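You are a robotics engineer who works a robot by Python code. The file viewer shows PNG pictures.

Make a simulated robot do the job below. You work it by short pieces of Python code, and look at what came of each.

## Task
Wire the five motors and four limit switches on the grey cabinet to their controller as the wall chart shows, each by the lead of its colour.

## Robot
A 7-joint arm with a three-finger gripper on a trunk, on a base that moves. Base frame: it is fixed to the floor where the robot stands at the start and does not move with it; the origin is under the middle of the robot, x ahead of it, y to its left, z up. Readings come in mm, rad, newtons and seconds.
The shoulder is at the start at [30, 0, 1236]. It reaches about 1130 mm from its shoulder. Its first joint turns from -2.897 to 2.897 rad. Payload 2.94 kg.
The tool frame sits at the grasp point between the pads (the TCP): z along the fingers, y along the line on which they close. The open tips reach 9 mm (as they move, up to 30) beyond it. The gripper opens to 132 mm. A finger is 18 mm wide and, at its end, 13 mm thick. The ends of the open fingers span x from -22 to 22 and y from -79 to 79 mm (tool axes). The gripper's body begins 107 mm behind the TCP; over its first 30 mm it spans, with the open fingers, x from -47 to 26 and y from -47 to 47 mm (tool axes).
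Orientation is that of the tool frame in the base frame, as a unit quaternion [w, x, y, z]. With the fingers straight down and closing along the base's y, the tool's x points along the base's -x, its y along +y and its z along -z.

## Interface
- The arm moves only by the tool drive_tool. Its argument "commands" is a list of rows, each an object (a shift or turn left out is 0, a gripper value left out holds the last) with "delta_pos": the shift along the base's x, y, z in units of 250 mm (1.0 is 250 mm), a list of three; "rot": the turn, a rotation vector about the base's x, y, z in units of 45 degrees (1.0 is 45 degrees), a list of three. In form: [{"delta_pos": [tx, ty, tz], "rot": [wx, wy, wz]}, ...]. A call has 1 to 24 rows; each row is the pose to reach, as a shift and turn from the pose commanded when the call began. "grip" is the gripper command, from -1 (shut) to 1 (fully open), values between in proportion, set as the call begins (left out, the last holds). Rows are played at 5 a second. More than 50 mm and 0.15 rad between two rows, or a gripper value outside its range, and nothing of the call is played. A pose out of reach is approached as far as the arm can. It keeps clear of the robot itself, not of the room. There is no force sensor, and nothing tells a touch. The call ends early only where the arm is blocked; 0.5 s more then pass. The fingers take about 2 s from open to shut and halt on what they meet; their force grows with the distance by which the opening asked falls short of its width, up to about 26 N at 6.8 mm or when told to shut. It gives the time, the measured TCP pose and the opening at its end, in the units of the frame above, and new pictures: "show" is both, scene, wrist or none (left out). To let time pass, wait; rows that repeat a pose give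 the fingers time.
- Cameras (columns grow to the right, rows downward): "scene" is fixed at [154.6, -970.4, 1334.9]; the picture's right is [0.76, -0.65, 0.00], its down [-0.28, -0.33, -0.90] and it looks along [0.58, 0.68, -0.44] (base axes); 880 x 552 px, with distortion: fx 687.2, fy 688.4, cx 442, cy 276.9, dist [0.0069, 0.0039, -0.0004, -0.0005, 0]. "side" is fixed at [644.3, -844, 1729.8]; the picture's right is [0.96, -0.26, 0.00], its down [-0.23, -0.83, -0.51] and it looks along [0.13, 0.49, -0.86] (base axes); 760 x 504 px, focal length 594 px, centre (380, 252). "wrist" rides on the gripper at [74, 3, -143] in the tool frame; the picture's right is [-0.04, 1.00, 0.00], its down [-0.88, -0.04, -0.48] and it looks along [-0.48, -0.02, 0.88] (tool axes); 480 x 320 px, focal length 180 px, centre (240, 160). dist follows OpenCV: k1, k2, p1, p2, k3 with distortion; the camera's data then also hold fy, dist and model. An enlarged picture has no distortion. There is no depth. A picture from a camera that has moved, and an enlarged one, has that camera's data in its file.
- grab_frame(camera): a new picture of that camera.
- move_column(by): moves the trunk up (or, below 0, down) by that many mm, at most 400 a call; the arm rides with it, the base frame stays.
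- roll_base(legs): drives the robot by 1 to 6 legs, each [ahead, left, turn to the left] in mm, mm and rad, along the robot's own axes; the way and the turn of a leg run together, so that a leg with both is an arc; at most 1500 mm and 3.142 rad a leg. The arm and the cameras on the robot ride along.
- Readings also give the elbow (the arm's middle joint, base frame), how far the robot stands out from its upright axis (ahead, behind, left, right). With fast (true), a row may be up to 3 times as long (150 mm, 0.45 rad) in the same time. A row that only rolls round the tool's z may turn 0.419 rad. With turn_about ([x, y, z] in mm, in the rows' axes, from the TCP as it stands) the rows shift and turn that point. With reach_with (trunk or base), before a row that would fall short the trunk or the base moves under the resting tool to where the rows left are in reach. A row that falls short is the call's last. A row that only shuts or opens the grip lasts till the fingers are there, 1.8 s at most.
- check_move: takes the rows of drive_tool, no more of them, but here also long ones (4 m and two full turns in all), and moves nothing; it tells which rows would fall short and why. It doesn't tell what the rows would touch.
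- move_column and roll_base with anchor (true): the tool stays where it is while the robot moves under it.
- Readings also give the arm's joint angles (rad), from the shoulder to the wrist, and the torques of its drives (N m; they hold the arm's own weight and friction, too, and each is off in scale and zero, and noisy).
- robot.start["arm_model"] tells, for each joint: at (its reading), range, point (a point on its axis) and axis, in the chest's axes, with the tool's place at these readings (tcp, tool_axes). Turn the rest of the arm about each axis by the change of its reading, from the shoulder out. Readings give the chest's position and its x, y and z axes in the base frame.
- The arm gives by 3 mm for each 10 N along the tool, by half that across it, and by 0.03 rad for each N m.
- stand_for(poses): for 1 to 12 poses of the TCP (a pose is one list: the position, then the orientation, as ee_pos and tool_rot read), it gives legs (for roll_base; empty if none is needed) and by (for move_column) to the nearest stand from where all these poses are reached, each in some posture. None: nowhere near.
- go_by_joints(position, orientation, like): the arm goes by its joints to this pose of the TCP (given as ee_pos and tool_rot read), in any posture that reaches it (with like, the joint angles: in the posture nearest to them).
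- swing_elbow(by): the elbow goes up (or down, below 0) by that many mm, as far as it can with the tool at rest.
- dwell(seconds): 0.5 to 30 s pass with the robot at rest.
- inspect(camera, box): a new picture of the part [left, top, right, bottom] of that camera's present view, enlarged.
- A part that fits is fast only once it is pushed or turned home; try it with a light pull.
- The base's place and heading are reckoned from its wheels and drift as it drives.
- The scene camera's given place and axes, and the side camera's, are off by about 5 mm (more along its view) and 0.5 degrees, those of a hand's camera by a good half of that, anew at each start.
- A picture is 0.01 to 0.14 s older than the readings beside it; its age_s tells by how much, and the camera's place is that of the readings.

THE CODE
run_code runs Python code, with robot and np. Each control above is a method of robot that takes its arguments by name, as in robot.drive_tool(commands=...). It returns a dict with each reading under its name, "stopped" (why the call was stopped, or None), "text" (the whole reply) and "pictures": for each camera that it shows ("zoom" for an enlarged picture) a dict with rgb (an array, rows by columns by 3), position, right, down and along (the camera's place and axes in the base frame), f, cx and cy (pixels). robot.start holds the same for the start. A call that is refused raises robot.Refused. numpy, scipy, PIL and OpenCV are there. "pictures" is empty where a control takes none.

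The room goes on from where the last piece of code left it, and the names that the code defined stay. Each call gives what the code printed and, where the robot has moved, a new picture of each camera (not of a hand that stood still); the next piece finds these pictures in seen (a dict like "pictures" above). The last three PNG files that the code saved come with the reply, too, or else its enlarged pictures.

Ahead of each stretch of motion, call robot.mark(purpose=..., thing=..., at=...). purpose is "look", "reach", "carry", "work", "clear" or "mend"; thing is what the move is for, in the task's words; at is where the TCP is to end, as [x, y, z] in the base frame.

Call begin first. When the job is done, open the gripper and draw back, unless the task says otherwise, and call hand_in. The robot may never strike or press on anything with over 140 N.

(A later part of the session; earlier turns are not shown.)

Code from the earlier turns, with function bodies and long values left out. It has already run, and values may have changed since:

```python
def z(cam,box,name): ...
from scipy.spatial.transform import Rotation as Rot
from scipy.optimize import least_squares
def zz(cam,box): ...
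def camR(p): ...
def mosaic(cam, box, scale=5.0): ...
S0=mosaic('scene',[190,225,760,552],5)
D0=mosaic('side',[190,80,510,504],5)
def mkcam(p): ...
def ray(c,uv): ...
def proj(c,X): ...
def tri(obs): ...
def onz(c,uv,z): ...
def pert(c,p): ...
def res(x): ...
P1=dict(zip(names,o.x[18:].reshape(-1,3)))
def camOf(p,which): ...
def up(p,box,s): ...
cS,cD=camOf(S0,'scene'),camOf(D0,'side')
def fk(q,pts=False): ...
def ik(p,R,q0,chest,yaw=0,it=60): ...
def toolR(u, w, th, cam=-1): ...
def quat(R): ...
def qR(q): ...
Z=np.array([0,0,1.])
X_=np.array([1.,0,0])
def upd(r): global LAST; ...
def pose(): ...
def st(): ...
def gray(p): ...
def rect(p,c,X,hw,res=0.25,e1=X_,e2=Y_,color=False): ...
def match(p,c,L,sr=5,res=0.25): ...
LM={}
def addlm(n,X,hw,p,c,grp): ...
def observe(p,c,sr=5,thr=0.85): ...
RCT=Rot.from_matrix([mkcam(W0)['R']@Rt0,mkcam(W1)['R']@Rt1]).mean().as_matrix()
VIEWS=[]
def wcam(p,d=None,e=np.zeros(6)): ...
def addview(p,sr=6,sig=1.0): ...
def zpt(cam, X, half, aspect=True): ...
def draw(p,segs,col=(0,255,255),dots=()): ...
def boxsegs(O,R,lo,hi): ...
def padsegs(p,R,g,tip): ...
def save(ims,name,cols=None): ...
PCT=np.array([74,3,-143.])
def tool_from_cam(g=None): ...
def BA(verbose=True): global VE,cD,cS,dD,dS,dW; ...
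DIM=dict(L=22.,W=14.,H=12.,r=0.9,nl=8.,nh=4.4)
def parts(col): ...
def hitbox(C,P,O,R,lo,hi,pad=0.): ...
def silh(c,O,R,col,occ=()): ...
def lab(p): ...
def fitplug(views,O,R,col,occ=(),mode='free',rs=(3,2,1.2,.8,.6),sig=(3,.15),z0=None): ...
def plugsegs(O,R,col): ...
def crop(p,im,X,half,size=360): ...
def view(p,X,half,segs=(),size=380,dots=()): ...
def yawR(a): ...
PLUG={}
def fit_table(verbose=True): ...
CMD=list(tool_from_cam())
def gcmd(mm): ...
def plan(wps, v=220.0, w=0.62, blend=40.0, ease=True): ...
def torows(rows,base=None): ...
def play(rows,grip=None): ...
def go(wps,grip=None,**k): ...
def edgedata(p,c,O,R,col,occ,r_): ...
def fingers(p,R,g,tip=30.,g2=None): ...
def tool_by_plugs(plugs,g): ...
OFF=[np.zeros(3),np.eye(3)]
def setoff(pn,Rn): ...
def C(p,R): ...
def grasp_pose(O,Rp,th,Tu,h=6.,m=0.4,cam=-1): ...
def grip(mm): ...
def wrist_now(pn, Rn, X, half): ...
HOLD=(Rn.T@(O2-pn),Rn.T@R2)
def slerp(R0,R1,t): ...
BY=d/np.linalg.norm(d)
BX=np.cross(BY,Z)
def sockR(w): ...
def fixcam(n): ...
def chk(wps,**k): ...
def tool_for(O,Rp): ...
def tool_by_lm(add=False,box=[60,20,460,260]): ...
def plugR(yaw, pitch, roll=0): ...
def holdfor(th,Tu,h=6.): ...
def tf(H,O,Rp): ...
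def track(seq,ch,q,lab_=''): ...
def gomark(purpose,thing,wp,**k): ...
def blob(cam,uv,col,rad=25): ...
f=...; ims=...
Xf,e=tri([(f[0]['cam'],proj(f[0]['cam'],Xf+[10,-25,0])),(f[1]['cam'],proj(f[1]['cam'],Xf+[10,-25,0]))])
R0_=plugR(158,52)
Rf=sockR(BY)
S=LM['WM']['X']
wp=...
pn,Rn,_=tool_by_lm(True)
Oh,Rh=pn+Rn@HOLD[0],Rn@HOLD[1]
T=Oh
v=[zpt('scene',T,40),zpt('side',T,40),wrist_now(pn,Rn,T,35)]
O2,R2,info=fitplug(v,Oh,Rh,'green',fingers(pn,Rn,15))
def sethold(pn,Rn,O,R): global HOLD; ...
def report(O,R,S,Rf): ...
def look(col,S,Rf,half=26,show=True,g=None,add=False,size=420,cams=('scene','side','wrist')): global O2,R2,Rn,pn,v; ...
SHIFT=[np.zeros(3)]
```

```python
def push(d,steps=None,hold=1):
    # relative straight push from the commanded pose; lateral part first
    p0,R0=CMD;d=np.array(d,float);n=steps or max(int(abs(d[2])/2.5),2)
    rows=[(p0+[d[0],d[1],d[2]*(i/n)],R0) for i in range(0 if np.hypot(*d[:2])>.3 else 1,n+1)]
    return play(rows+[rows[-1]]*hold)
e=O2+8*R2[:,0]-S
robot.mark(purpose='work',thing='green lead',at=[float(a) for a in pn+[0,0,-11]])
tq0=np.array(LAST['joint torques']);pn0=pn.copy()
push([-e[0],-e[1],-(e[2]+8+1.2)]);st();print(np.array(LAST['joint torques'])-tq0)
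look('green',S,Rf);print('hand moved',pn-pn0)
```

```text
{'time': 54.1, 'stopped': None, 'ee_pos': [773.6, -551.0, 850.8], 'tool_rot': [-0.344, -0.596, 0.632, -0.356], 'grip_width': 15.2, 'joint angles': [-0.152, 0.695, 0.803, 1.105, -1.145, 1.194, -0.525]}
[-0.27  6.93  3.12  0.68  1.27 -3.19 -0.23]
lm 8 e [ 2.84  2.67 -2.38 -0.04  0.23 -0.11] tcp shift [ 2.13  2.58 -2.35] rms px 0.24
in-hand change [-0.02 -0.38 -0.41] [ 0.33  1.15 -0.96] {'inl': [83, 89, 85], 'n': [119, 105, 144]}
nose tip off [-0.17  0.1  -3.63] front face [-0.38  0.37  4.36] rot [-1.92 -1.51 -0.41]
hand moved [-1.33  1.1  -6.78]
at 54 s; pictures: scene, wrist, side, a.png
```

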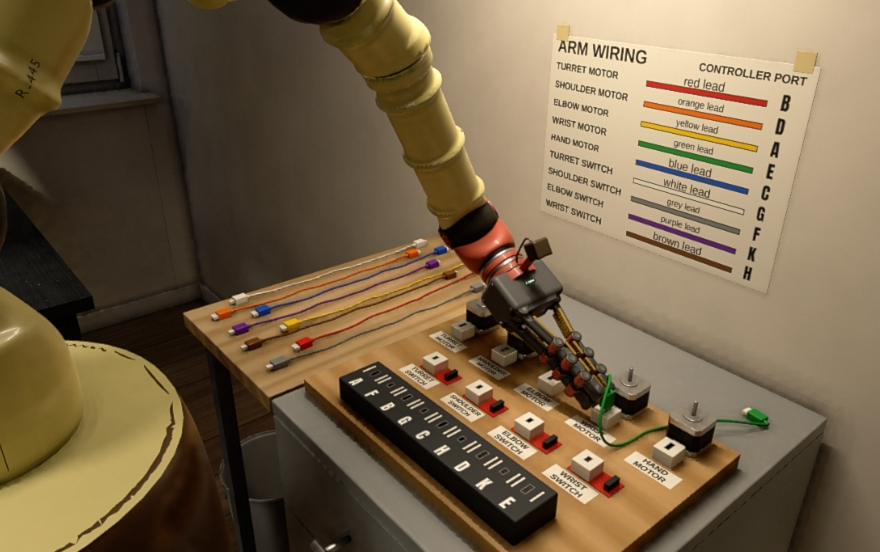

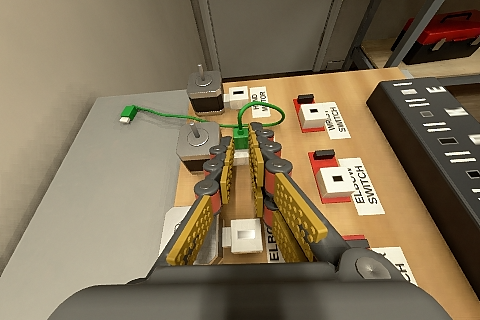

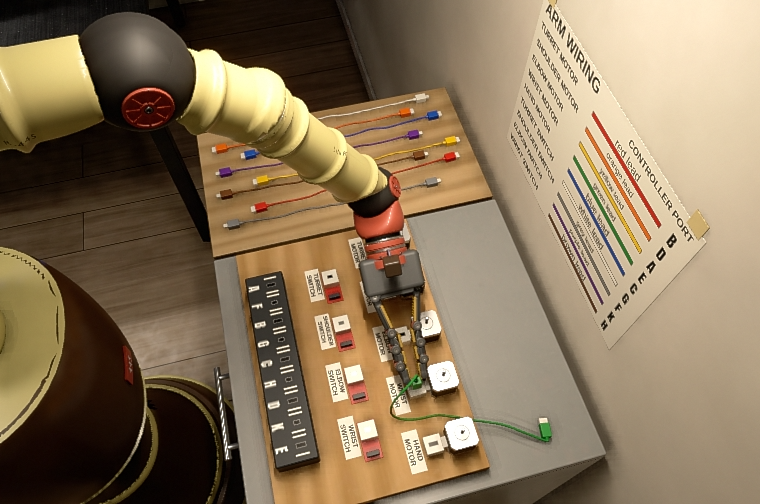

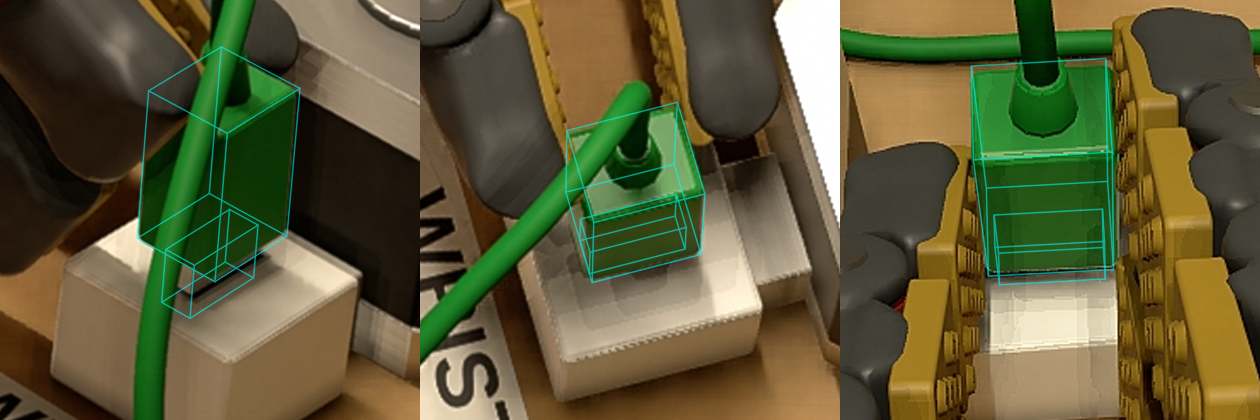

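```python
def wrench(dtq):
    q=np.array(LAST['joint angles']);x,Rx,P,A=fk(q,True);x=x+Rx@HOLD[0]
    Jv=np.cross(A,x-P)/1000;w=1/np.array([1,1.5,1,.7,.3,.3,.15])
    return np.linalg.lstsq(Jv*w[:,None],-np.array(dtq)*w,rcond=None)[0]
print('force on hand',wrench(np.array(LAST['joint torques'])-tq0))
def push2(d,rv=(0,0,0),n=3,hold=1):
    p0,R0=CMD;piv=p0+R0@HOLD[0];rows=[]
    for i in range(1,n+1):
        Q=Rot.from_rotvec(np.radians(rv)*i/n).as_matrix();rows.append((piv+Q@(p0-piv)+np.array(d)*i/n,Q@R0))
    return play(rows+[rows[-1]]*hold)
push2([0,0,-5.5],(1.5,.7,0));st();print('force on hand',wrench(np.array(LAST['joint torques'])-tq0))
look('green',S,Rf);print('hand moved',pn-pn0)
```

```text
force on hand [-2.62 -0.57 12.17]
{'time': 54.9, 'stopped': None, 'ee_pos': [774.8, -550.9, 847.4], 'tool_rot': [-0.342, -0.602, 0.635, -0.343], 'grip_width': 14.8, 'joint angles': [-0.145, 0.698, 0.796, 1.103, -1.127, 1.178, -0.553]}
force on hand [-5.04  2.42 14.03]
lm 7 e [ 1.82  1.92 -1.89 -0.06  0.38 -0.14] tcp shift [ 0.71  1.77 -1.82] rms px 0.23
in-hand change [-0.44 -0.44 -1.08] [-0.53  3.26 -1.18] {'inl': [88, 84, 71], 'n': [113, 106, 131]}
nose tip off [-0.26 -0.01 -7.91] front face [-0.38  0.37  0.08] rot [-2.74 -0.83  0.41]
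hand moved [ -0.95   1.17 -10.74]
at 55 s; pictures: scene, wrist, side, a.png
```

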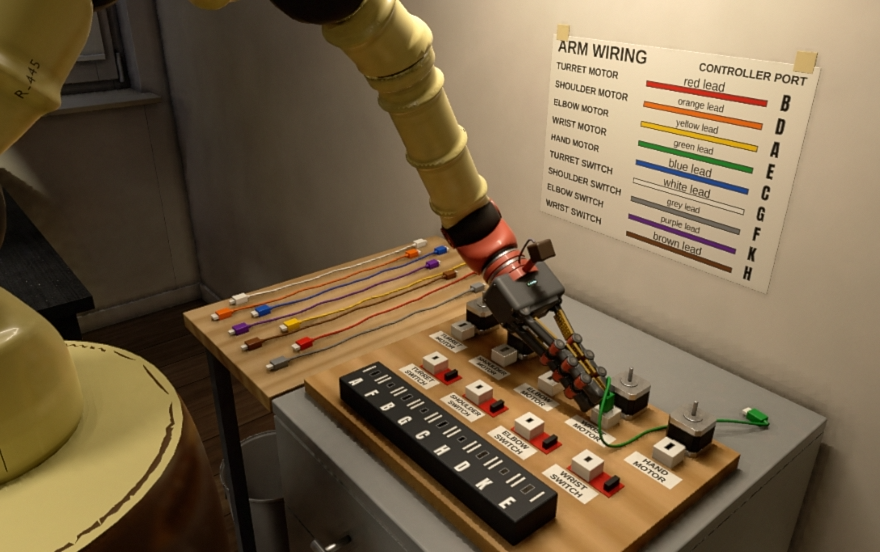

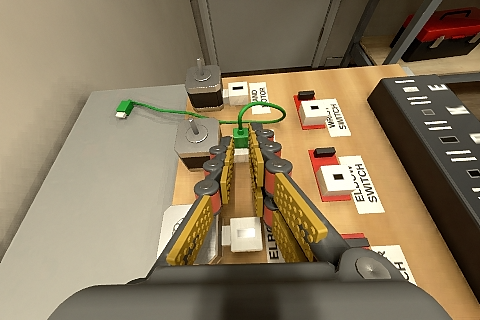

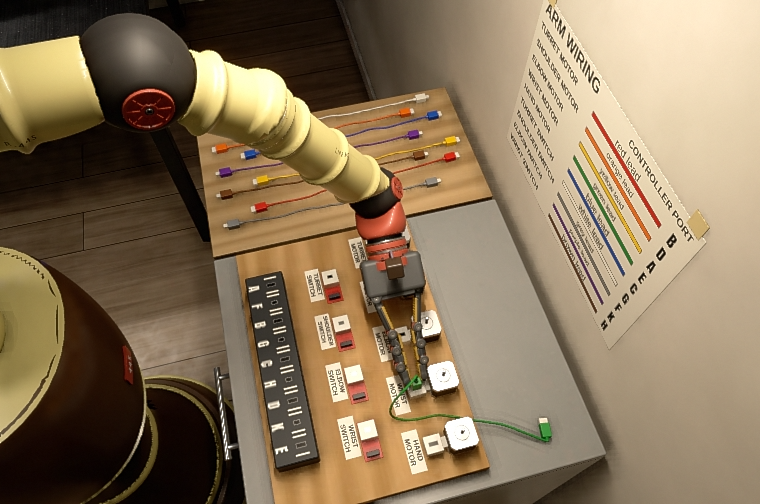

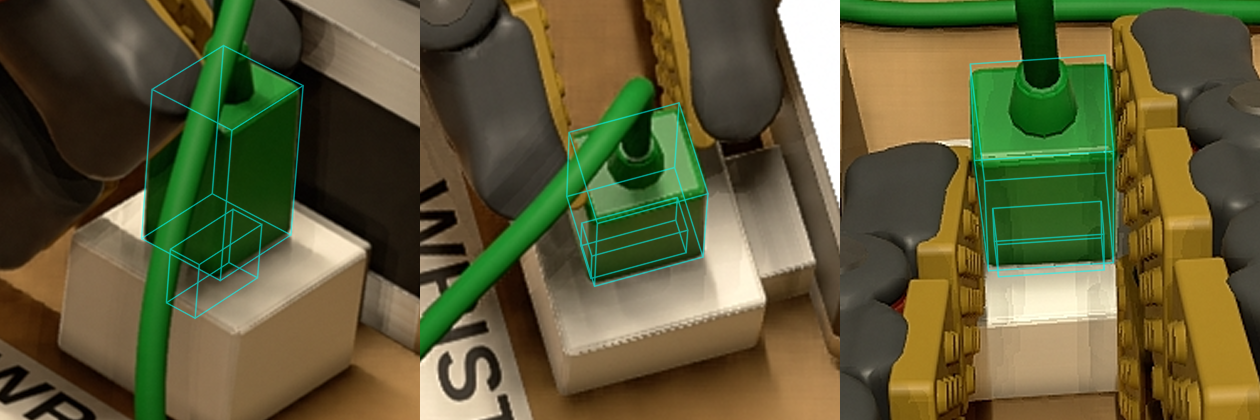

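```python
p0,R0=CMD;piv=p0+R0@HOLD[0]
Q=Rot.from_rotvec(np.radians([-1.2,-.6,0])).as_matrix();p1=piv+Q@(p0-piv);R1=Q@R0
play([(p0+[0,-1.5,-.5],R0),(p0+[0,-1.5,-.5],R0),(p1+[0,-.8,4],R1),(p1+[0,0,8.5],R1),(p1+[0,0,8.5],R1)]);st()
print('force on hand',wrench(np.array(LAST['joint torques'])-tq0))
look('green',S,Rf);print('hand moved',pn-pn0)
```

```text
{'time': 56.0, 'stopped': None, 'ee_pos': [774.6, -550.9, 847.2], 'tool_rot': [-0.341, -0.603, 0.633, -0.346], 'grip_width': 15.1, 'joint angles': [-0.148, 0.688, 0.803, 1.114, -1.134, 1.178, -0.539]}
force on hand [ 0.46  2.95 -3.18]
lm 7 e [ 0.81  3.06 -2.27 -0.03  0.35 -0.22] tcp shift [-0.34  2.96 -2.25] rms px 0.22
in-hand change [-0.47 -0.49 -0.99] [-0.27  2.98 -1.22] {'inl': [88, 83, 67], 'n': [113, 105, 129]}
nose tip off [-0.19 -0.01 -7.97] front face [-0.34  0.37  0.02] rot [-2.75 -1.04  0.33]
hand moved [ -1.14   1.21 -10.99]
at 56 s; pictures: scene, wrist, side, a.png
```

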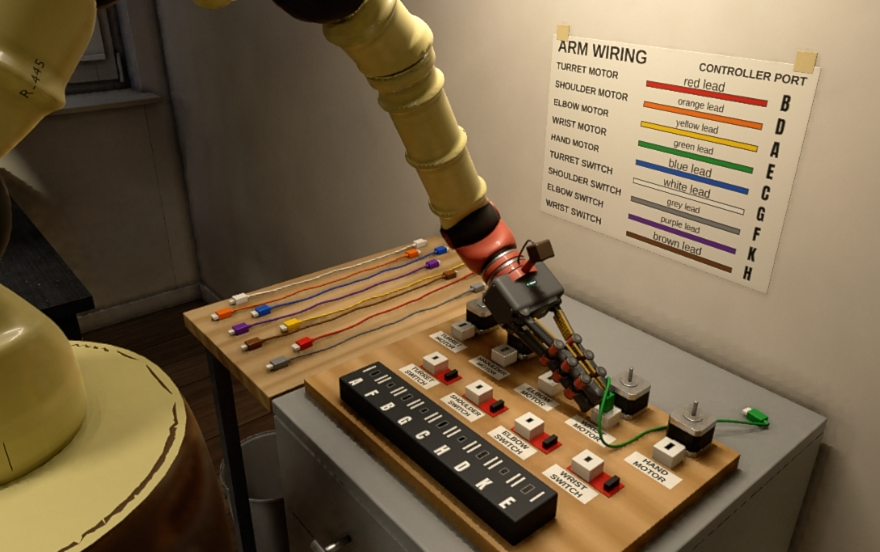

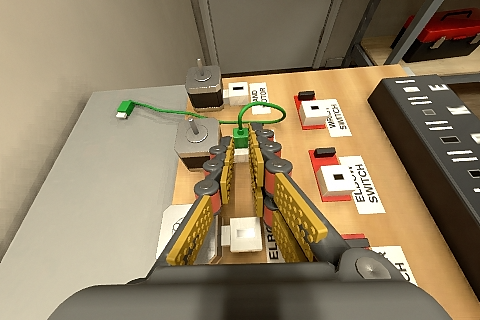

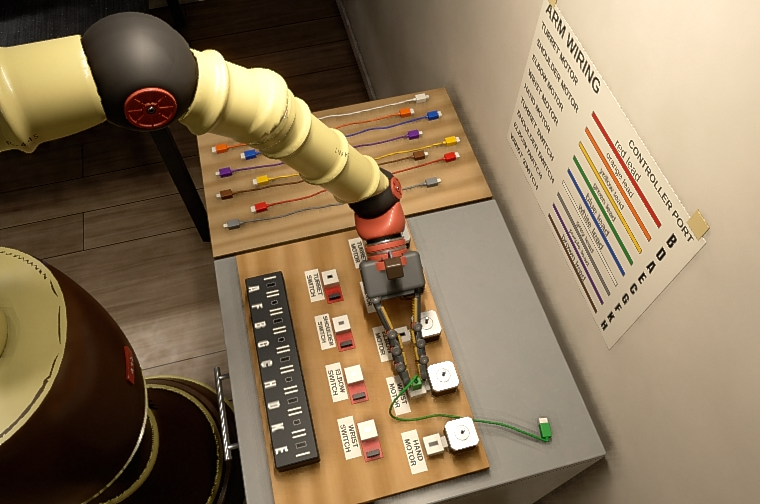

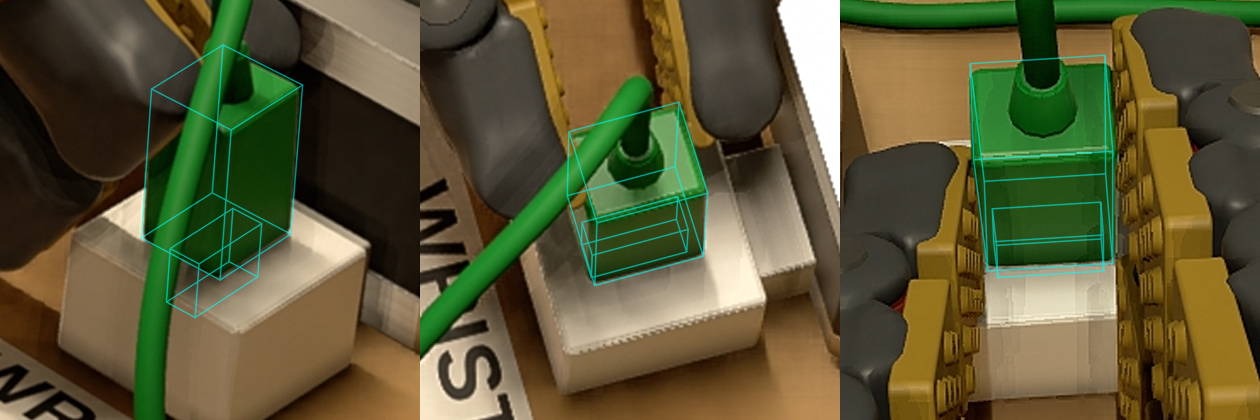

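```python
ZP=780.4
def findfree(col,side_uv,yaw,zs=None,usewrist=False,show=True,half=30):
    X=onz(fixcam('side'),side_uv,ZP+3)-[0,0,3] if len(side_uv)==2 else np.array(side_uv,float)
    vs=[zpt('scene',X,35),zpt('side',X,35)]+([wrist_now(pn,Rn,X,35)] if usewrist else [])
    best=[]
    for roll,dz in((0,0),(90,1)):
        for dy in(-12,0,12):
            R=plugR(yaw+dy,0,roll);O,R,info=fitplug(vs,X+9*R[:,0]+[0,0,dz],R,col,mode='flat',sig=(6,.3),rs=(4,3,2,1.2,.8))
            O,R,info=fitplug(vs,O,R,col,sig=(3,.15),rs=(1.5,1,.7,.6));best.append((sum(info['inl'])/sum(info['n']),roll,O,R,info))
    best.sort(key=lambda b:-b[0])
    for b in best[:1]+[b for b in best if b[1]!=best[0][1]][:1]: print(round(b[0],2),'roll',b[1],b[2],Rot.from_matrix(b[3]).as_euler('ZYX',degrees=True),b[4])
    _,roll,O,R,info=best[0]
    if show: save([view(q,X,half,plugsegs(O,R,col),400) for q in vs],'a')
    return O,R
Of,Rp=findfree('green',(545,430),85,usewrist=True)
```

```text
0.87 roll 0 [ 955.39 -682.43  780.47] [78.54  0.42  1.38] {'inl': [162, 153, 162], 'n': [185, 199, 164]}
0.53 roll 90 [ 954.86 -682.46  781.59] [ 79.75  -2.82 105.99] {'inl': [75, 132, 85], 'n': [195, 191, 167]}
at 56 s; pictures: a.png
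```

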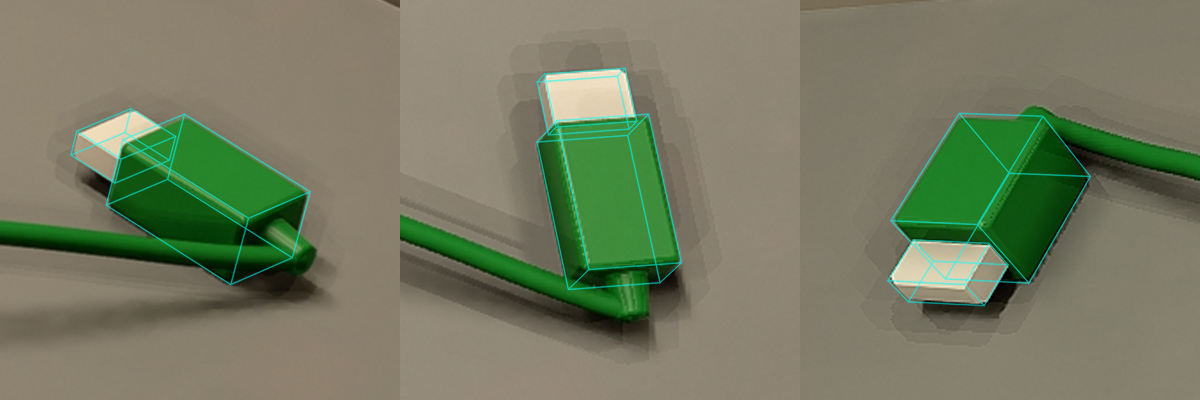

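```python
SEATED={'WM':('green',O2.copy(),R2.copy())}
def release_rows(dx=-1.3,dz=-1.3,n=2):
    p0,R0=CMD;return [(p0+BX*dx+[0,0,dz],R0)]*n
pg,Rg=grasp_pose(Of,Rp,14,-23,m=0.0)
p0,R0=CMD;p0=p0+BX*-1.3+[0,0,-1.3];OFF[0]=np.array([-2.,1,-3]);OFF[1]=np.eye(3)
wp=[(p0-R0[:,2]*30,R0),(p0-R0[:,2]*45+[0,0,60],slerp(R0,Rg,.15)),C(pg+[-25,20,110],slerp(R0,Rg,.9)),C(pg-Rg[:,2]*22,Rg)]
print(chk(wp+[C(pg,Rg)]))
```

```text
True
at 56 s; pictures: scene, wrist, side
```

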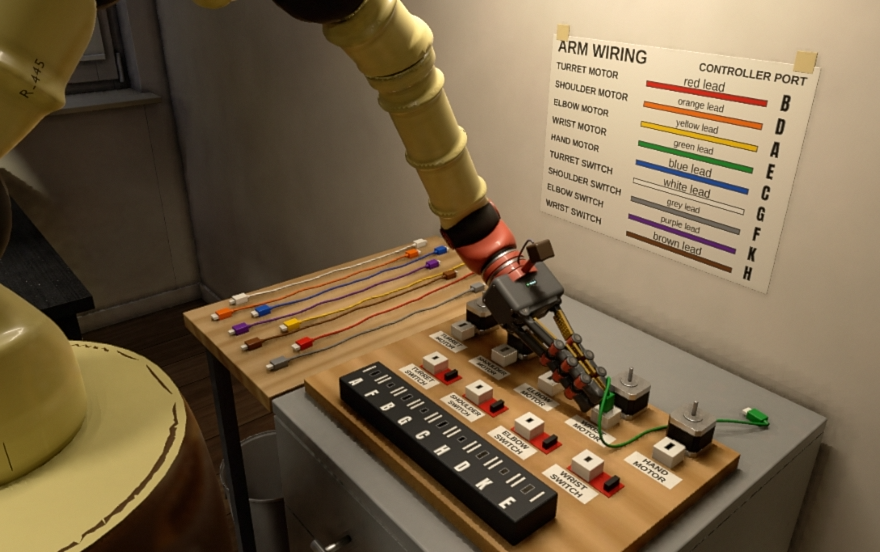

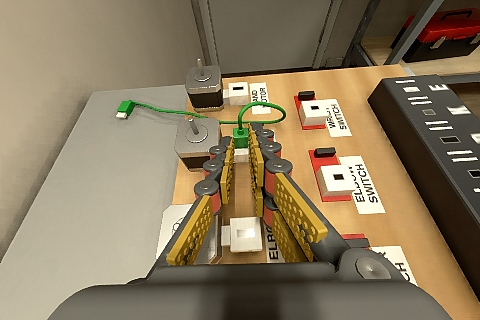

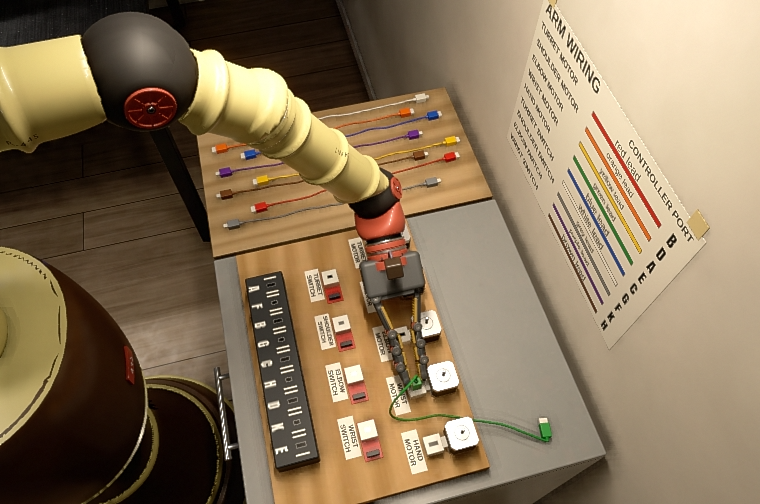

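```python
def letgo(thing,dx=-1.3,dz=-1.3,back=32,g=18.4):
    p0,R0=CMD;p1=p0+BX*dx+[0,0,dz];zt=R0[:,2]
    rows=[(p0+[0,0,dz],R0),(p0+BX*dx*.5+[0,0,dz],R0),(p1,R0),(p1,R0),(p1-zt*3,R0),(p1-zt*10,R0),(p1-zt*20+[0,0,2],R0),(p1-zt*back+[0,0,6],R0)]
    robot.mark(purpose='clear',thing=thing,at=[float(a) for a in rows[-1][0]])
    return play(rows,grip=g)
letgo('green lead');st()
p0,R0=CMD
wp=[(p0-R0[:,2]*10+[0,0,55],slerp(R0,Rg,.15)),C(pg+[-25,20,110],slerp(R0,Rg,.9)),C(pg-Rg[:,2]*22,Rg)]
gomark('reach','green lead',wp,grip=24,v=160,w=0.65,blend=30)
def tool_fit(plugs=(),g=None,add=False,lm=True):
    g=g or LAST['grip_width']
    g0=robot.grab_frame(camera='wrist')['pictures']['wrist'];p0,R0=tool_from_cam(g0);c0=wcam(g0);vs=[]
    for col,O,R in plugs:
        uv=proj(c0,O)
        if (O-c0['C'])@c0['R'][2]>50 and 20<uv[0]<460 and 20<uv[1]<255: vs.append((col,O,R,zpt('wrist',O-8*R[:,0],22)))
    Wm=mosaic('wrist',[0,0,480,264],4) if lm else None
    e=np.zeros(6);occ=fingers(p0,R0,g);o={}
    for it,r_ in enumerate((4,3,2,1.2,.7)):
        if lm and it in(0,3): o=observe(Wm,wcam(Wm,None,e),7 if it==0 else 2.5,.88)
        X=np.array([LM[n]['X'] for n in o]).reshape(-1,3);uv=np.array([m[0] for m in o.values()]).reshape(-1,2)
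        D=[(p,edgedata(p,wcam(p,None,e),O,R,col,occ,r_)) for col,O,R,p in vs];D=[d for d in D if d[1] is not None]
        def res(e):
            r=[((proj(wcam(p,None,e),Pw)-tg)*n).sum(1)*w/.5 for p,(Pw,tg,n,w) in D]
            if len(o): r.append((proj(wcam(Wm,None,e),X)-uv).ravel()/.5)
            return np.concatenate(r+[(e[:3]-[2,0,-2.3])/[2,2.5,1.],e[3:]/.003])
        s=least_squares(res,e,loss='cauchy',x_scale=[1,1,1,.003,.003,.003]);e=s.x
    Rn=Rot.from_rotvec(e[3:]).as_matrix()@R0;pn=g0['position']+e[:3]-Rn@PCT
    sd=np.sqrt(np.diag(np.linalg.inv(s.jac.T@s.jac)))
    print('plugs',len(D),'lm',len(o),'e',e*[1,1,1,57.3,57.3,57.3],'sd',sd[:3],'rms',round(np.sqrt(np.mean(s.fun**2))*.5,2))
    SHIFT[0]=pn-p0
    return pn,Rn
def lookpick(col,O,Rp,others=(),lm=True,half=34,size=420):
    global pn,Rn,v
    pn,Rn=tool_fit([(col,O,Rp)]+list(others),lm=lm)
    T=(O-11*Rp[:,0]+pn+Rn[:,2]*25)/2;v=[zpt('scene',T,45),zpt('side',T,45),wrist_now(pn,Rn,T,35)]
    sg=padsegs(pn,Rn,LAST['grip_width'],30)+plugsegs(O,Rp,col)
    save([view(q,T,half,sg,size) for q in v],'a')
lookpick('green',Of,Rp)
```

```text
{'time': 58.2, 'stopped': None, 'ee_pos': [774.5, -524.0, 871.3], 'tool_rot': [-0.342, -0.601, 0.635, -0.345], 'grip_width': 17.8, 'joint angles': [-0.188, 0.656, 0.785, 1.131, -1.089, 1.213, -0.559]}
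{'time': 62.4, 'stopped': None, 'ee_pos': [946.1, -717.2, 833.5], 'tool_rot': [0.095, -0.63, 0.767, 0.079], 'grip_width': 24.2, 'joint angles': [0.447, 1.332, 0.147, 0.463, 0.25, 1.267, -1.902]}
plugs 1 lm 0 e [  3.99  11.23 -12.3   -0.    -0.01  -0.01] sd [0.68 1.19 1.33] rms 0.43
at 62 s; pictures: scene, wrist, side, a.png
```

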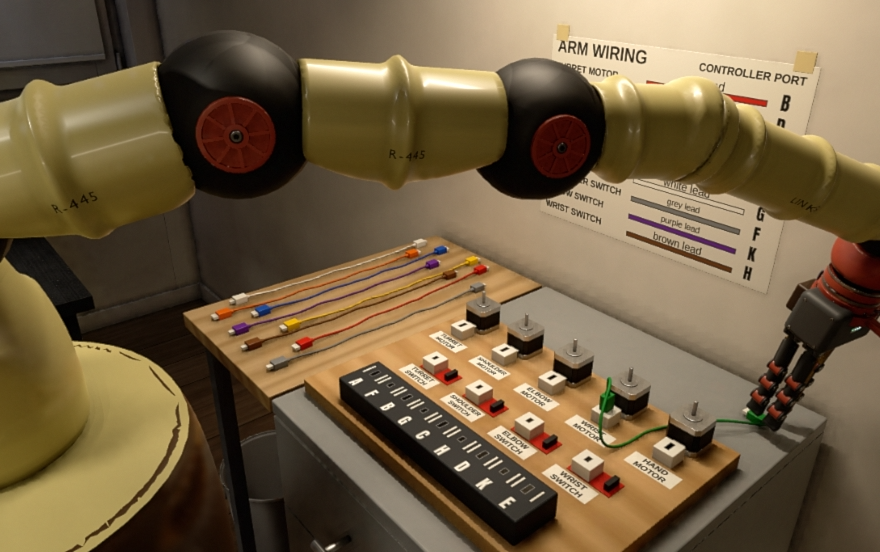

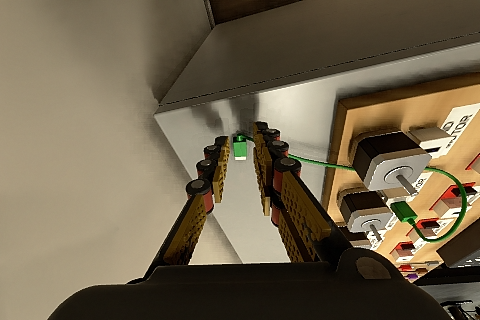

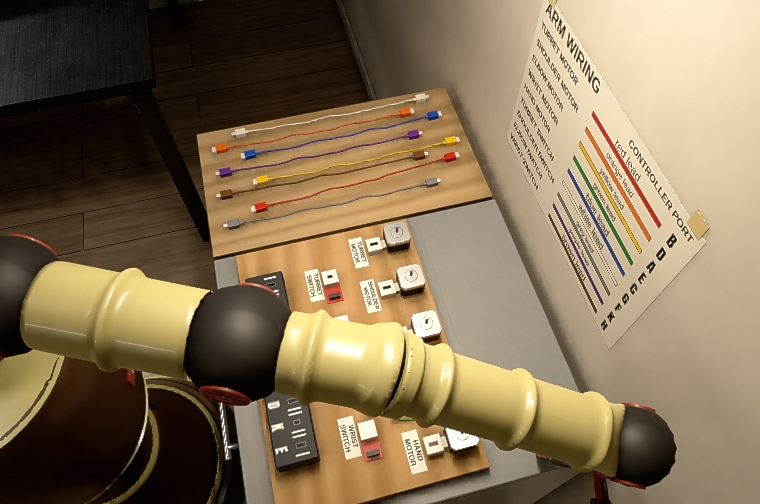

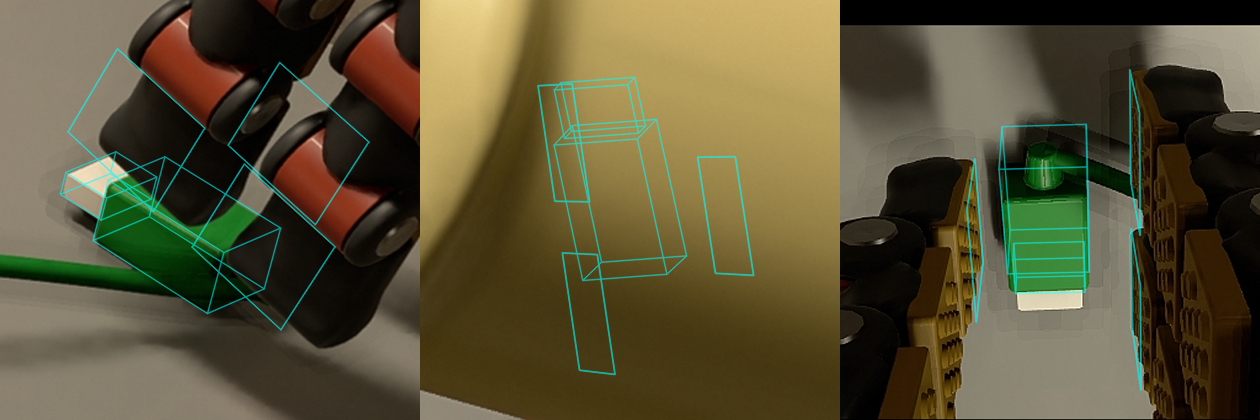

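```python
ERR=[]  # (p_read,R_read,shift)
for V in VIEWS:
    X=np.array([LM[n]['X'] for n in V['o']]);uv=np.array(list(V['o'].values()))
    r=least_squares(lambda e:np.r_[(proj(wcam(V['c'],None,e),X)-uv).ravel()/.5,e[:3]/3,e[3:]/.004],np.zeros(6),loss='cauchy',x_scale=[1,1,1,.003,.003,.003]);e=r.x
    R0=V['c']['R'].T@RCT;p0=V['c']['C']-R0@PCT;sh=V['c']['C']+e[:3]-Rot.from_rotvec(e[3:]).as_matrix()@R0@PCT-p0
    ERR.append((p0,R0,sh));print(p0,sh,R0.T@sh)
ERR.append((np.array([947.8,-217,844.9]),toolR(X_,Z,30),np.array([1.68,.32,-3.07])));ERR.append((np.array([960,-215,815.8]),toolR(X_,Z,32),np.array([2.0,.43,-2.8])))
def efeat(p,R): return np.c_[np.eye(3)*3,R*3,np.kron(np.eye(3),((p-[750,-450,900])/400)[None])*1.2]
def epred(p,R):
    A=np.vstack([efeat(a,b) for a,b,c in ERR]);y=np.concatenate([c for a,b,c in ERR])
    w=np.linalg.solve(A.T@A/.6**2+np.eye(A.shape[1]),A.T@y/.6**2);return efeat(p,R)@w
print([np.round(epred(a,b)-c,1) for a,b,c in ERR]);print('here',epred(*tool_from_cam()))
def tool_fit(plugs=(),g=None,lm=True,keep=True):
    g=g or LAST['grip_width']
    g0=robot.grab_frame(camera='wrist')['pictures']['wrist'];p0,R0=tool_from_cam(g0);e0=epred(p0,R0);c0=wcam(g0);vs=[]
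    for col,O,R in plugs:
        uv=proj(c0,O)
        if (O-c0['C'])@c0['R'][2]>50 and 20<uv[0]<460 and 20<uv[1]<255: vs.append((col,O,R,zpt('wrist',O-8*R[:,0],22)))
    Wm=mosaic('wrist',[0,0,480,264],4) if lm else None
    occ=fingers(p0+e0,R0,g);best=None
    o=observe(Wm,wcam(Wm,None,np.r_[e0,0,0,0]),5,.88) if lm else {}
    X=np.array([LM[n]['X'] for n in o]).reshape(-1,3);uv=np.array([m[0] for m in o.values()]).reshape(-1,2)
    for d in(0,2.5,-2.5):
        e=np.r_[e0+d*c0['R'][1],0,0,0]
        for r_ in(2,1.5,1,.7):
            occ=fingers(p0+e[:3],R0,g)
            D=[(p,edgedata(p,wcam(p,None,e),O,R,col,occ,r_)) for col,O,R,p in vs];D=[d for d in D if d[1] is not None]
            def res(e):
                r=[((proj(wcam(p,None,e),Pw)-tg)*n).sum(1)*w/.5 for p,(Pw,tg,n,w) in D]
                if len(o): r.append((proj(wcam(Wm,None,e),X)-uv).ravel()/.5)
                return np.concatenate(r+[(e[:3]-e0)/.7,e[3:]/.002])
            s=least_squares(res,e,loss='soft_l1',x_scale=[1,1,1,.003,.003,.003]);e=s.x
        sc=sum(((np.abs(((proj(wcam(p,None,e),Pw)-tg)*n).sum(1))<.25)&(w>.3)).sum() for p,(Pw,tg,n,w) in D)
        if best is None or sc>best[0]: best=(sc,e,s,sum(len(d[1][0]) for d in D))
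        if len(o)>=5 or len(vs)>2: break
    sc,e,s,nn=best
    Rn=Rot.from_rotvec(e[3:]).as_matrix()@R0;pn=g0['position']+e[:3]-Rn@PCT
    print('plugs',len(vs),f'{sc}/{nn}','lm',len(o),'shift',pn-p0,'pred',e0,'rot',e[3:]*57.3)
    SHIFT[0]=pn-p0
    if keep and (len(o)>=5 or len(vs)>2): ERR.append((p0,R0,pn-p0))
    return pn,Rn
lookpick('green',Of,Rp)
```

```text
[ 395.48 -303.15 1049.99] [-0.87  0.07 -0.78] [0.87 0.06 0.78]
[ 495.24 -608.98  970.01] [0.19 0.01 0.24] [-0.19  0.01 -0.24]
[ 768.04 -552.8   874.61] [ 2.65  0.52 -2.41] [-2.41 -2.56  0.85]
[ 730.03 -539.41  943.67] [ 3.64  1.34 -2.1 ] [-0.22 -4.13 -1.51]
[ 780.82 -578.33 1003.5 ] [ 3.37 -3.93 -1.86] [5.45 0.73 0.23]
[ 769.03 -547.97  873.72] [ 0.33  2.17 -2.06] [-2.91 -0.24 -0.74]
[array([0.4, 0. , 0.2]), array([ 0. , -0.1, -0.7]), array([-1.1,  0.8,  0.3]), array([-0.4, -0.1,  0.3]), array([-0. ,  0.3,  0.2]), array([ 1.3, -0.8, -0. ]), array([-0.1,  0. ,  0.2]), array([-0.3, -0.1, -0.2])]
here [ 2.39 -2.81 -1.72]
plugs 1 92/182 lm 1 shift [ 1.75  0.16 -5.09] pred [ 2.39 -2.81 -1.72] rot [0.26 0.14 0.17]
at 62 s; pictures: a.png
```

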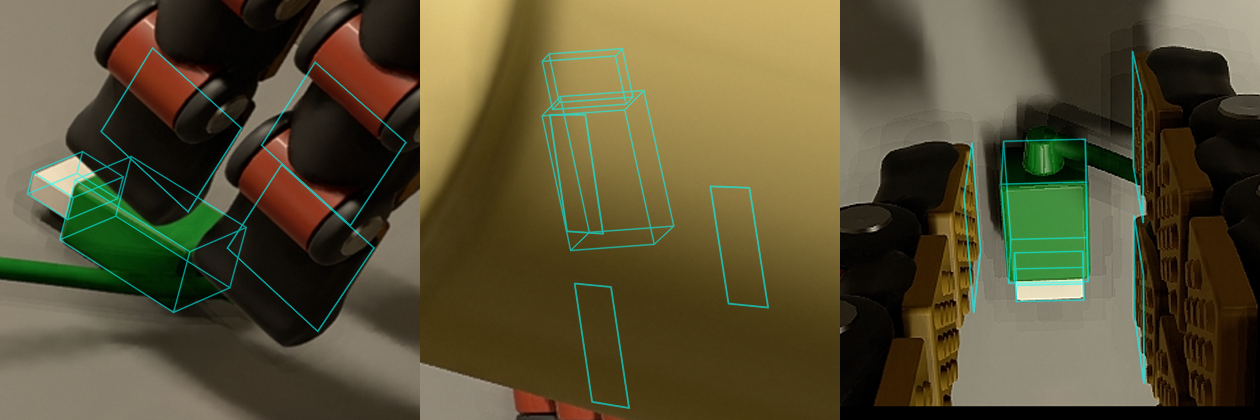

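```python
lookpick('green',Of,Rp,[SEATED['WM']])
q=wrist_now(pn,Rn,SEATED['WM'][1],30)
q2=wrist_now(pn,Rn,P1['s5'],50)
sg=plugsegs(SEATED['WM'][1],SEATED['WM'][2],'green')
save([view(q,SEATED['WM'][1],30,sg,400),view(q2,P1['s5'],40,[(P1['s5'],P1['s5']-[0,0,20])],400),view(v[2],Of-8*Rp[:,0],20,plugsegs(Of,Rp,'green'),400)],'a')
print(pn-pg,pn[2]+Rn[2]@[22,0,30])
```

```text
plugs 2 190/373 lm 1 shift [ 1.39 -1.11 -3.26] pred [ 2.39 -2.81 -1.72] rot [-0.02  0.19  0.06]
[-2.7  -5.89 19.58] 794.0513656915344
at 62 s; pictures: a.png
```

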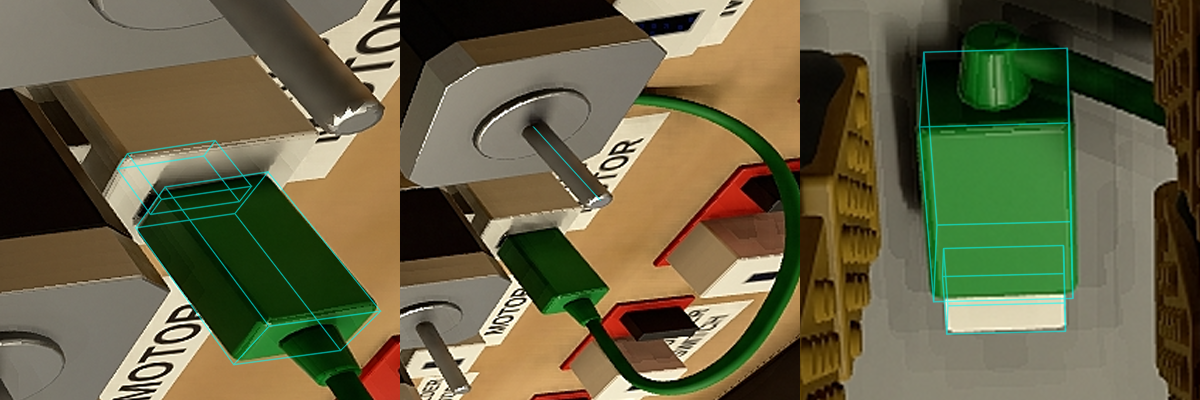

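```python
setoff(pn,Rn)
gomark('reach','green lead',[C(pg-Rg[:,2]*9,Rg),C(pg,Rg)],v=35,blend=3)
lookpick('green',Of,Rp,[SEATED['WM']],half=26)
print('err (u,v,z)',Rp.T@(pn-pg),Rot.from_matrix(Rn@Rg.T).as_rotvec()*57.3)
```

```text
off [-3.65  0.33 -4.77] [0.07 0.36 0.24]
{'time': 63.7, 'stopped': None, 'ee_pos': [950.5, -711.6, 813.8], 'tool_rot': [0.099, -0.627, 0.769, 0.077], 'grip_width': 24.2, 'joint angles': [0.442, 1.365, 0.143, 0.445, 0.26, 1.246, -1.897]}
plugs 2 160/363 lm 0 shift [ 2.44 -1.35 -3.61] pred [ 2.4  -2.79 -1.74] rot [0.09 0.1  0.03]
err (u,v,z) [-1.01 -1.25  0.91] [ 0.36 -0.27 -0.26]
at 64 s; pictures: scene, wrist, side, a.png
```

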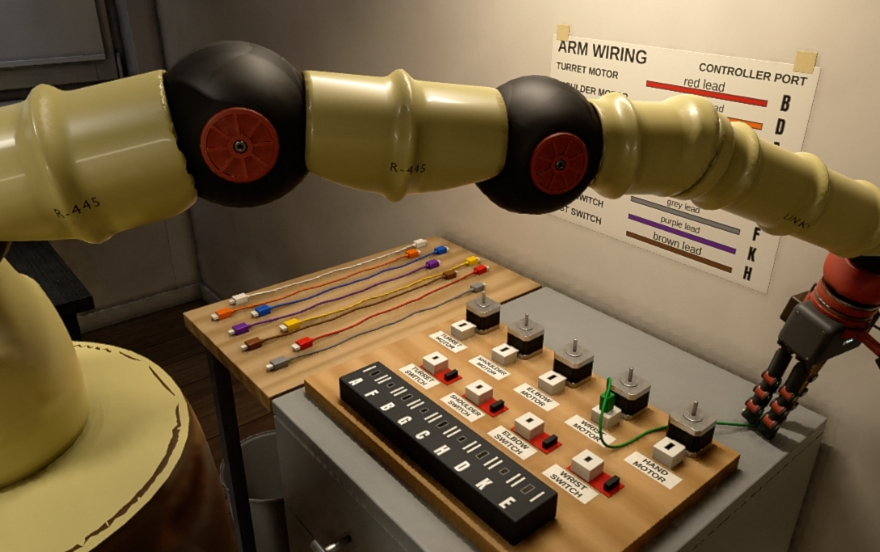

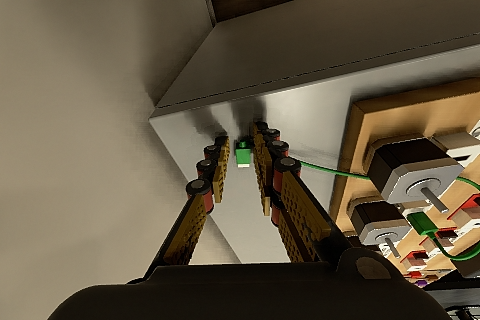

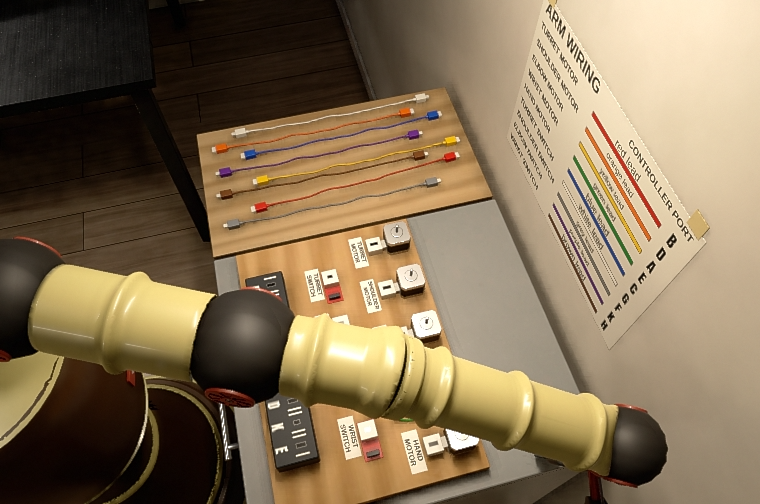

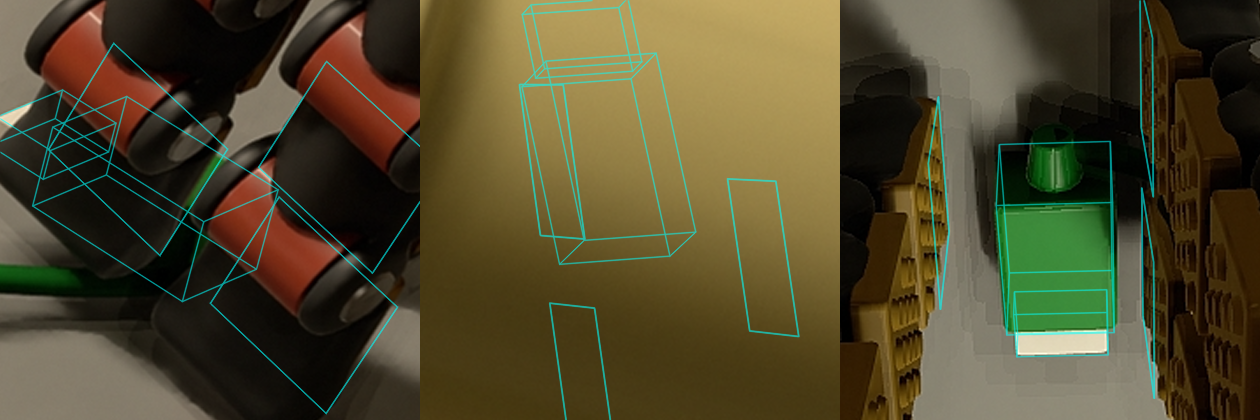

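```python
def close_on(col,O,Rp,pg,Rg,others=(),lm=True,g=8,cams=(0,1,2)):
    global pn,Rn,O2,R2,v
    setoff(pn,Rn);robot.mark(purpose='reach',thing=col+' lead',at=[float(a) for a in pg])
    play([C(pg,Rg)]*2,grip=g);print('width',grip(g))
    pn,Rn=tool_fit(list(others),lm=lm,keep=False) if (len(others)>2 or lm) else (tool_from_cam()[0]+SHIFT[0],tool_from_cam()[1])
    T=O-11*Rp[:,0];v=[zpt('scene',T,30),zpt('side',T,30),wrist_now(pn,Rn,T,25)]
    O2,R2,info=fitplug([v[i] for i in cams],O,Rp,col,fingers(pn,Rn,LAST['grip_width']),rs=(2,1.2,.8,.6),sig=(1.5,.05),z0=O[2])
    print('plug moved',Rp.T@(O2-O),Rot.from_matrix(Rp.T@R2).as_rotvec()*57.3,info);sethold(pn,Rn,O2,R2)
    tip=R2.T@(pn+Rn[:,2]*30-O2);print('tip in plug frame',tip)
    save([view(q,T,24,plugsegs(O2,R2,col),360) for q in v],'a')
close_on('green',Of,Rp,pg,Rg,lm=False,cams=(2,))
```

```text
off [-2.6  -0.91 -3.88] [ 0.43  0.09 -0.03]
width 15.0
plug moved [-3.47 -1.21  6.66] [-2.03  0.74 -0.49] {'inl': [155], 'n': [179]}
tip in plug frame [-17.91   0.08  -7.1 ]
at 65 s; pictures: scene, wrist, side, a.png
```

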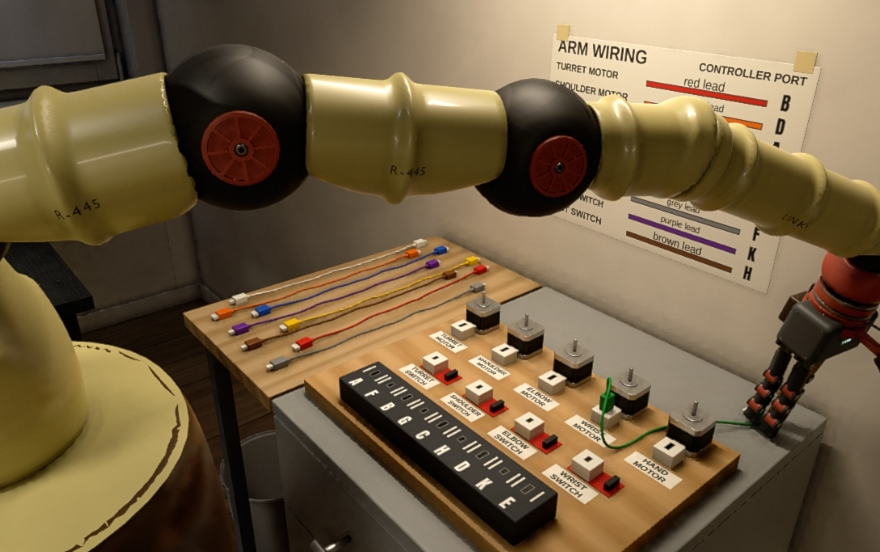

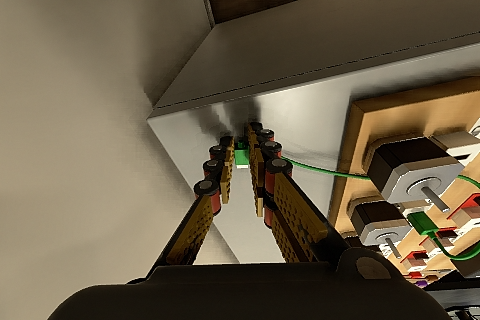

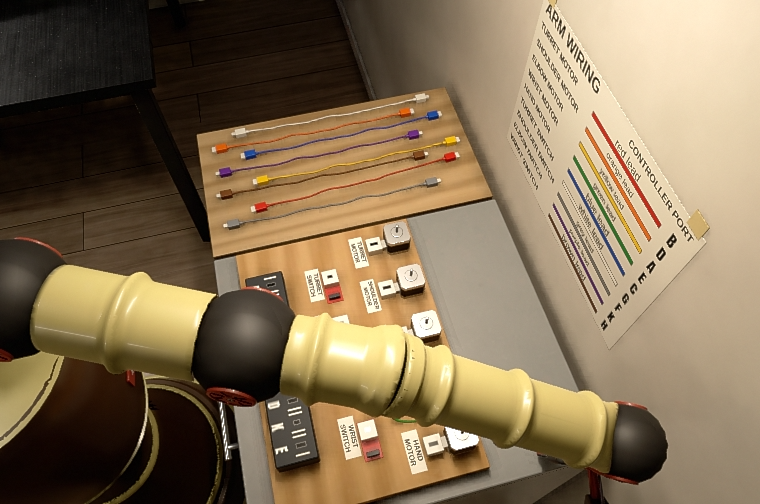

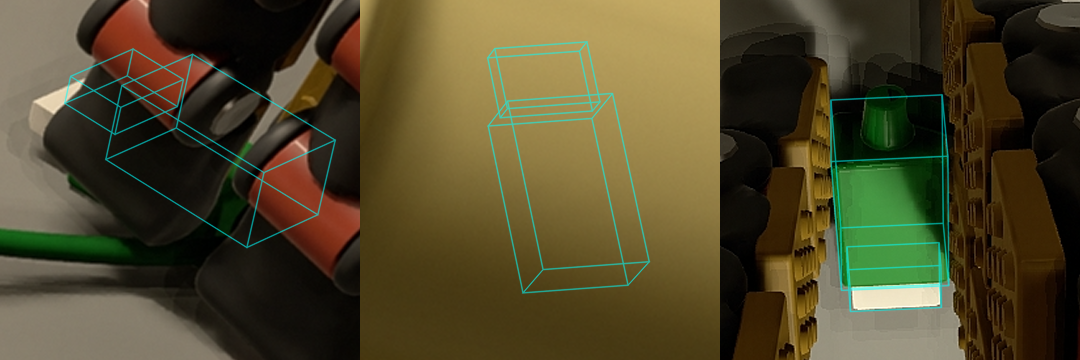

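```python
def cau(r): return np.sign(r)*np.sqrt(np.log1p(r*r))
def fitplug(views,O,R,col,occ=(),mode='free',rs=(3,2,1.2,.8,.6),sig=(3,.15),z0=None):
    O=np.array(O,float);Oi,Ri=O.copy(),R.copy();data=[]
    for r_ in rs:
        data=[]
        for p in views:
            d=edgedata(p,p['cam'],O,R,col,occ,r_)
            if d is not None: data.append((p['cam'],(d[0]-O)@R)+d[1:])
        Oc=O-11*R[:,0]
        def mk(x):
            Rn=Rot.from_rotvec(x[3:]).as_matrix()@R;return Oc+x[:3]+11*Rn[:,0],Rn
        def res(x):
            On,Rn=mk(x);r=[cau(((proj(c,On+P@Rn.T)-tg)*n).sum(1)/.2)*w*.6 for c,P,tg,n,w in data]
            dr=Rot.from_matrix(Rn@Ri.T).as_rotvec();r+=[(On-Oi)/sig[0],dr/sig[1]]
            if mode=='flat': r+=[dr[:2]/.002]
            if z0 is not None: r+=[[(On[2]-z0)/.05]]
            return np.concatenate(r)
        o=least_squares(res,np.zeros(6),x_scale=[1,1,1,.05,.05,.05]);O,R=mk(o.x)
    inl=[int(((np.abs(((proj(c,O+P@R.T)-tg)*n).sum(1))<.25)&(w>.3)).sum()) for c,P,tg,n,w in data]
    return O,R,dict(inl=inl,n=[len(d[1]) for d in data])
# size check: residual along the outward normal, by part and direction
S0['cam'],D0['cam']=cS,cD
A=[];y=[]
keys=[k for k in PLUG if k[0] in('green','red','blue','purple')]
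for i,k in enumerate(keys):
    O,R=PLUG[k]
    for p in(S0,D0):
        P,N,I=silh(p['cam'],O,R,k[0]);Pw,tg,n,w=edgedata(p,p['cam'],O,R,k[0],(),.8);d=((tg-proj(p['cam'],Pw))*n).sum(1)
        for j in np.where((w>.6)&(I==0))[0]:
            row=np.zeros(4+3*len(keys));row[:3]=np.abs(N[j])/2;row[3]=1-np.abs(N[j]).sum();row[4+3*i:7+3*i]=N[j];A.append(row);y.append(d[j])
A=np.array(A);y=np.array(y);s=least_squares(lambda x:np.r_[(A@x-y)/.1,x[3]/.3],np.zeros(A.shape[1]),loss='cauchy');print('dL,dW,dH,dr',s.x[:4],len(y))
```

```text
dL,dW,dH,dr [-0.13  0.78 -0.18  0.3 ] 2065
at 65 s; pictures: none, as the robot has not moved
```

```python
DIM.update(W=14.8,H=11.9,L=21.9,r=1.15);fit_table(False)
O2,R2,info=fitplug([v[2]],Of,Rp,'green',fingers(pn,Rn,15),rs=(2,1.2,.8,.6),sig=(1.5,.03),z0=Of[2])
print('plug moved',Rp.T@(O2-Of),Rot.from_matrix(Rp.T@R2).as_rotvec()*57.3,info);sethold(pn,Rn,O2,R2);print('tip in plug frame',R2.T@(pn+Rn[:,2]*30-O2))
setoff(pn,Rn)
wp=[C(*tool_for(O2+[-3,3,40],R2)),C(*tool_for(np.array([880,-640,960.]),plugR(100,15))),C(*tool_for(np.array([780,-590,1040.]),plugR(135,25)))]
gomark('carry','green lead',wp,v=140,w=0.55,blend=30)
```

```text
plug moved [-1.26 -1.28  0.02] [-0.8   0.24 -0.18] {'inl': [45], 'n': [105]}
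tip in plug frame [-20.21   0.    -0.32]
off [-1.07  0.38 -3.27] [ 0.39  0.22 -0.34]
{'time': 69.0, 'stopped': None, 'ee_pos': [787.7, -598.4, 1080.8], 'tool_rot': [0.032, 0.921, -0.378, 0.085], 'grip_width': 14.9, 'joint angles': [0.253, 0.202, 0.532, 1.386, -0.113, 0.86, -2.546]}
at 69 s; pictures: scene, wrist, side
```

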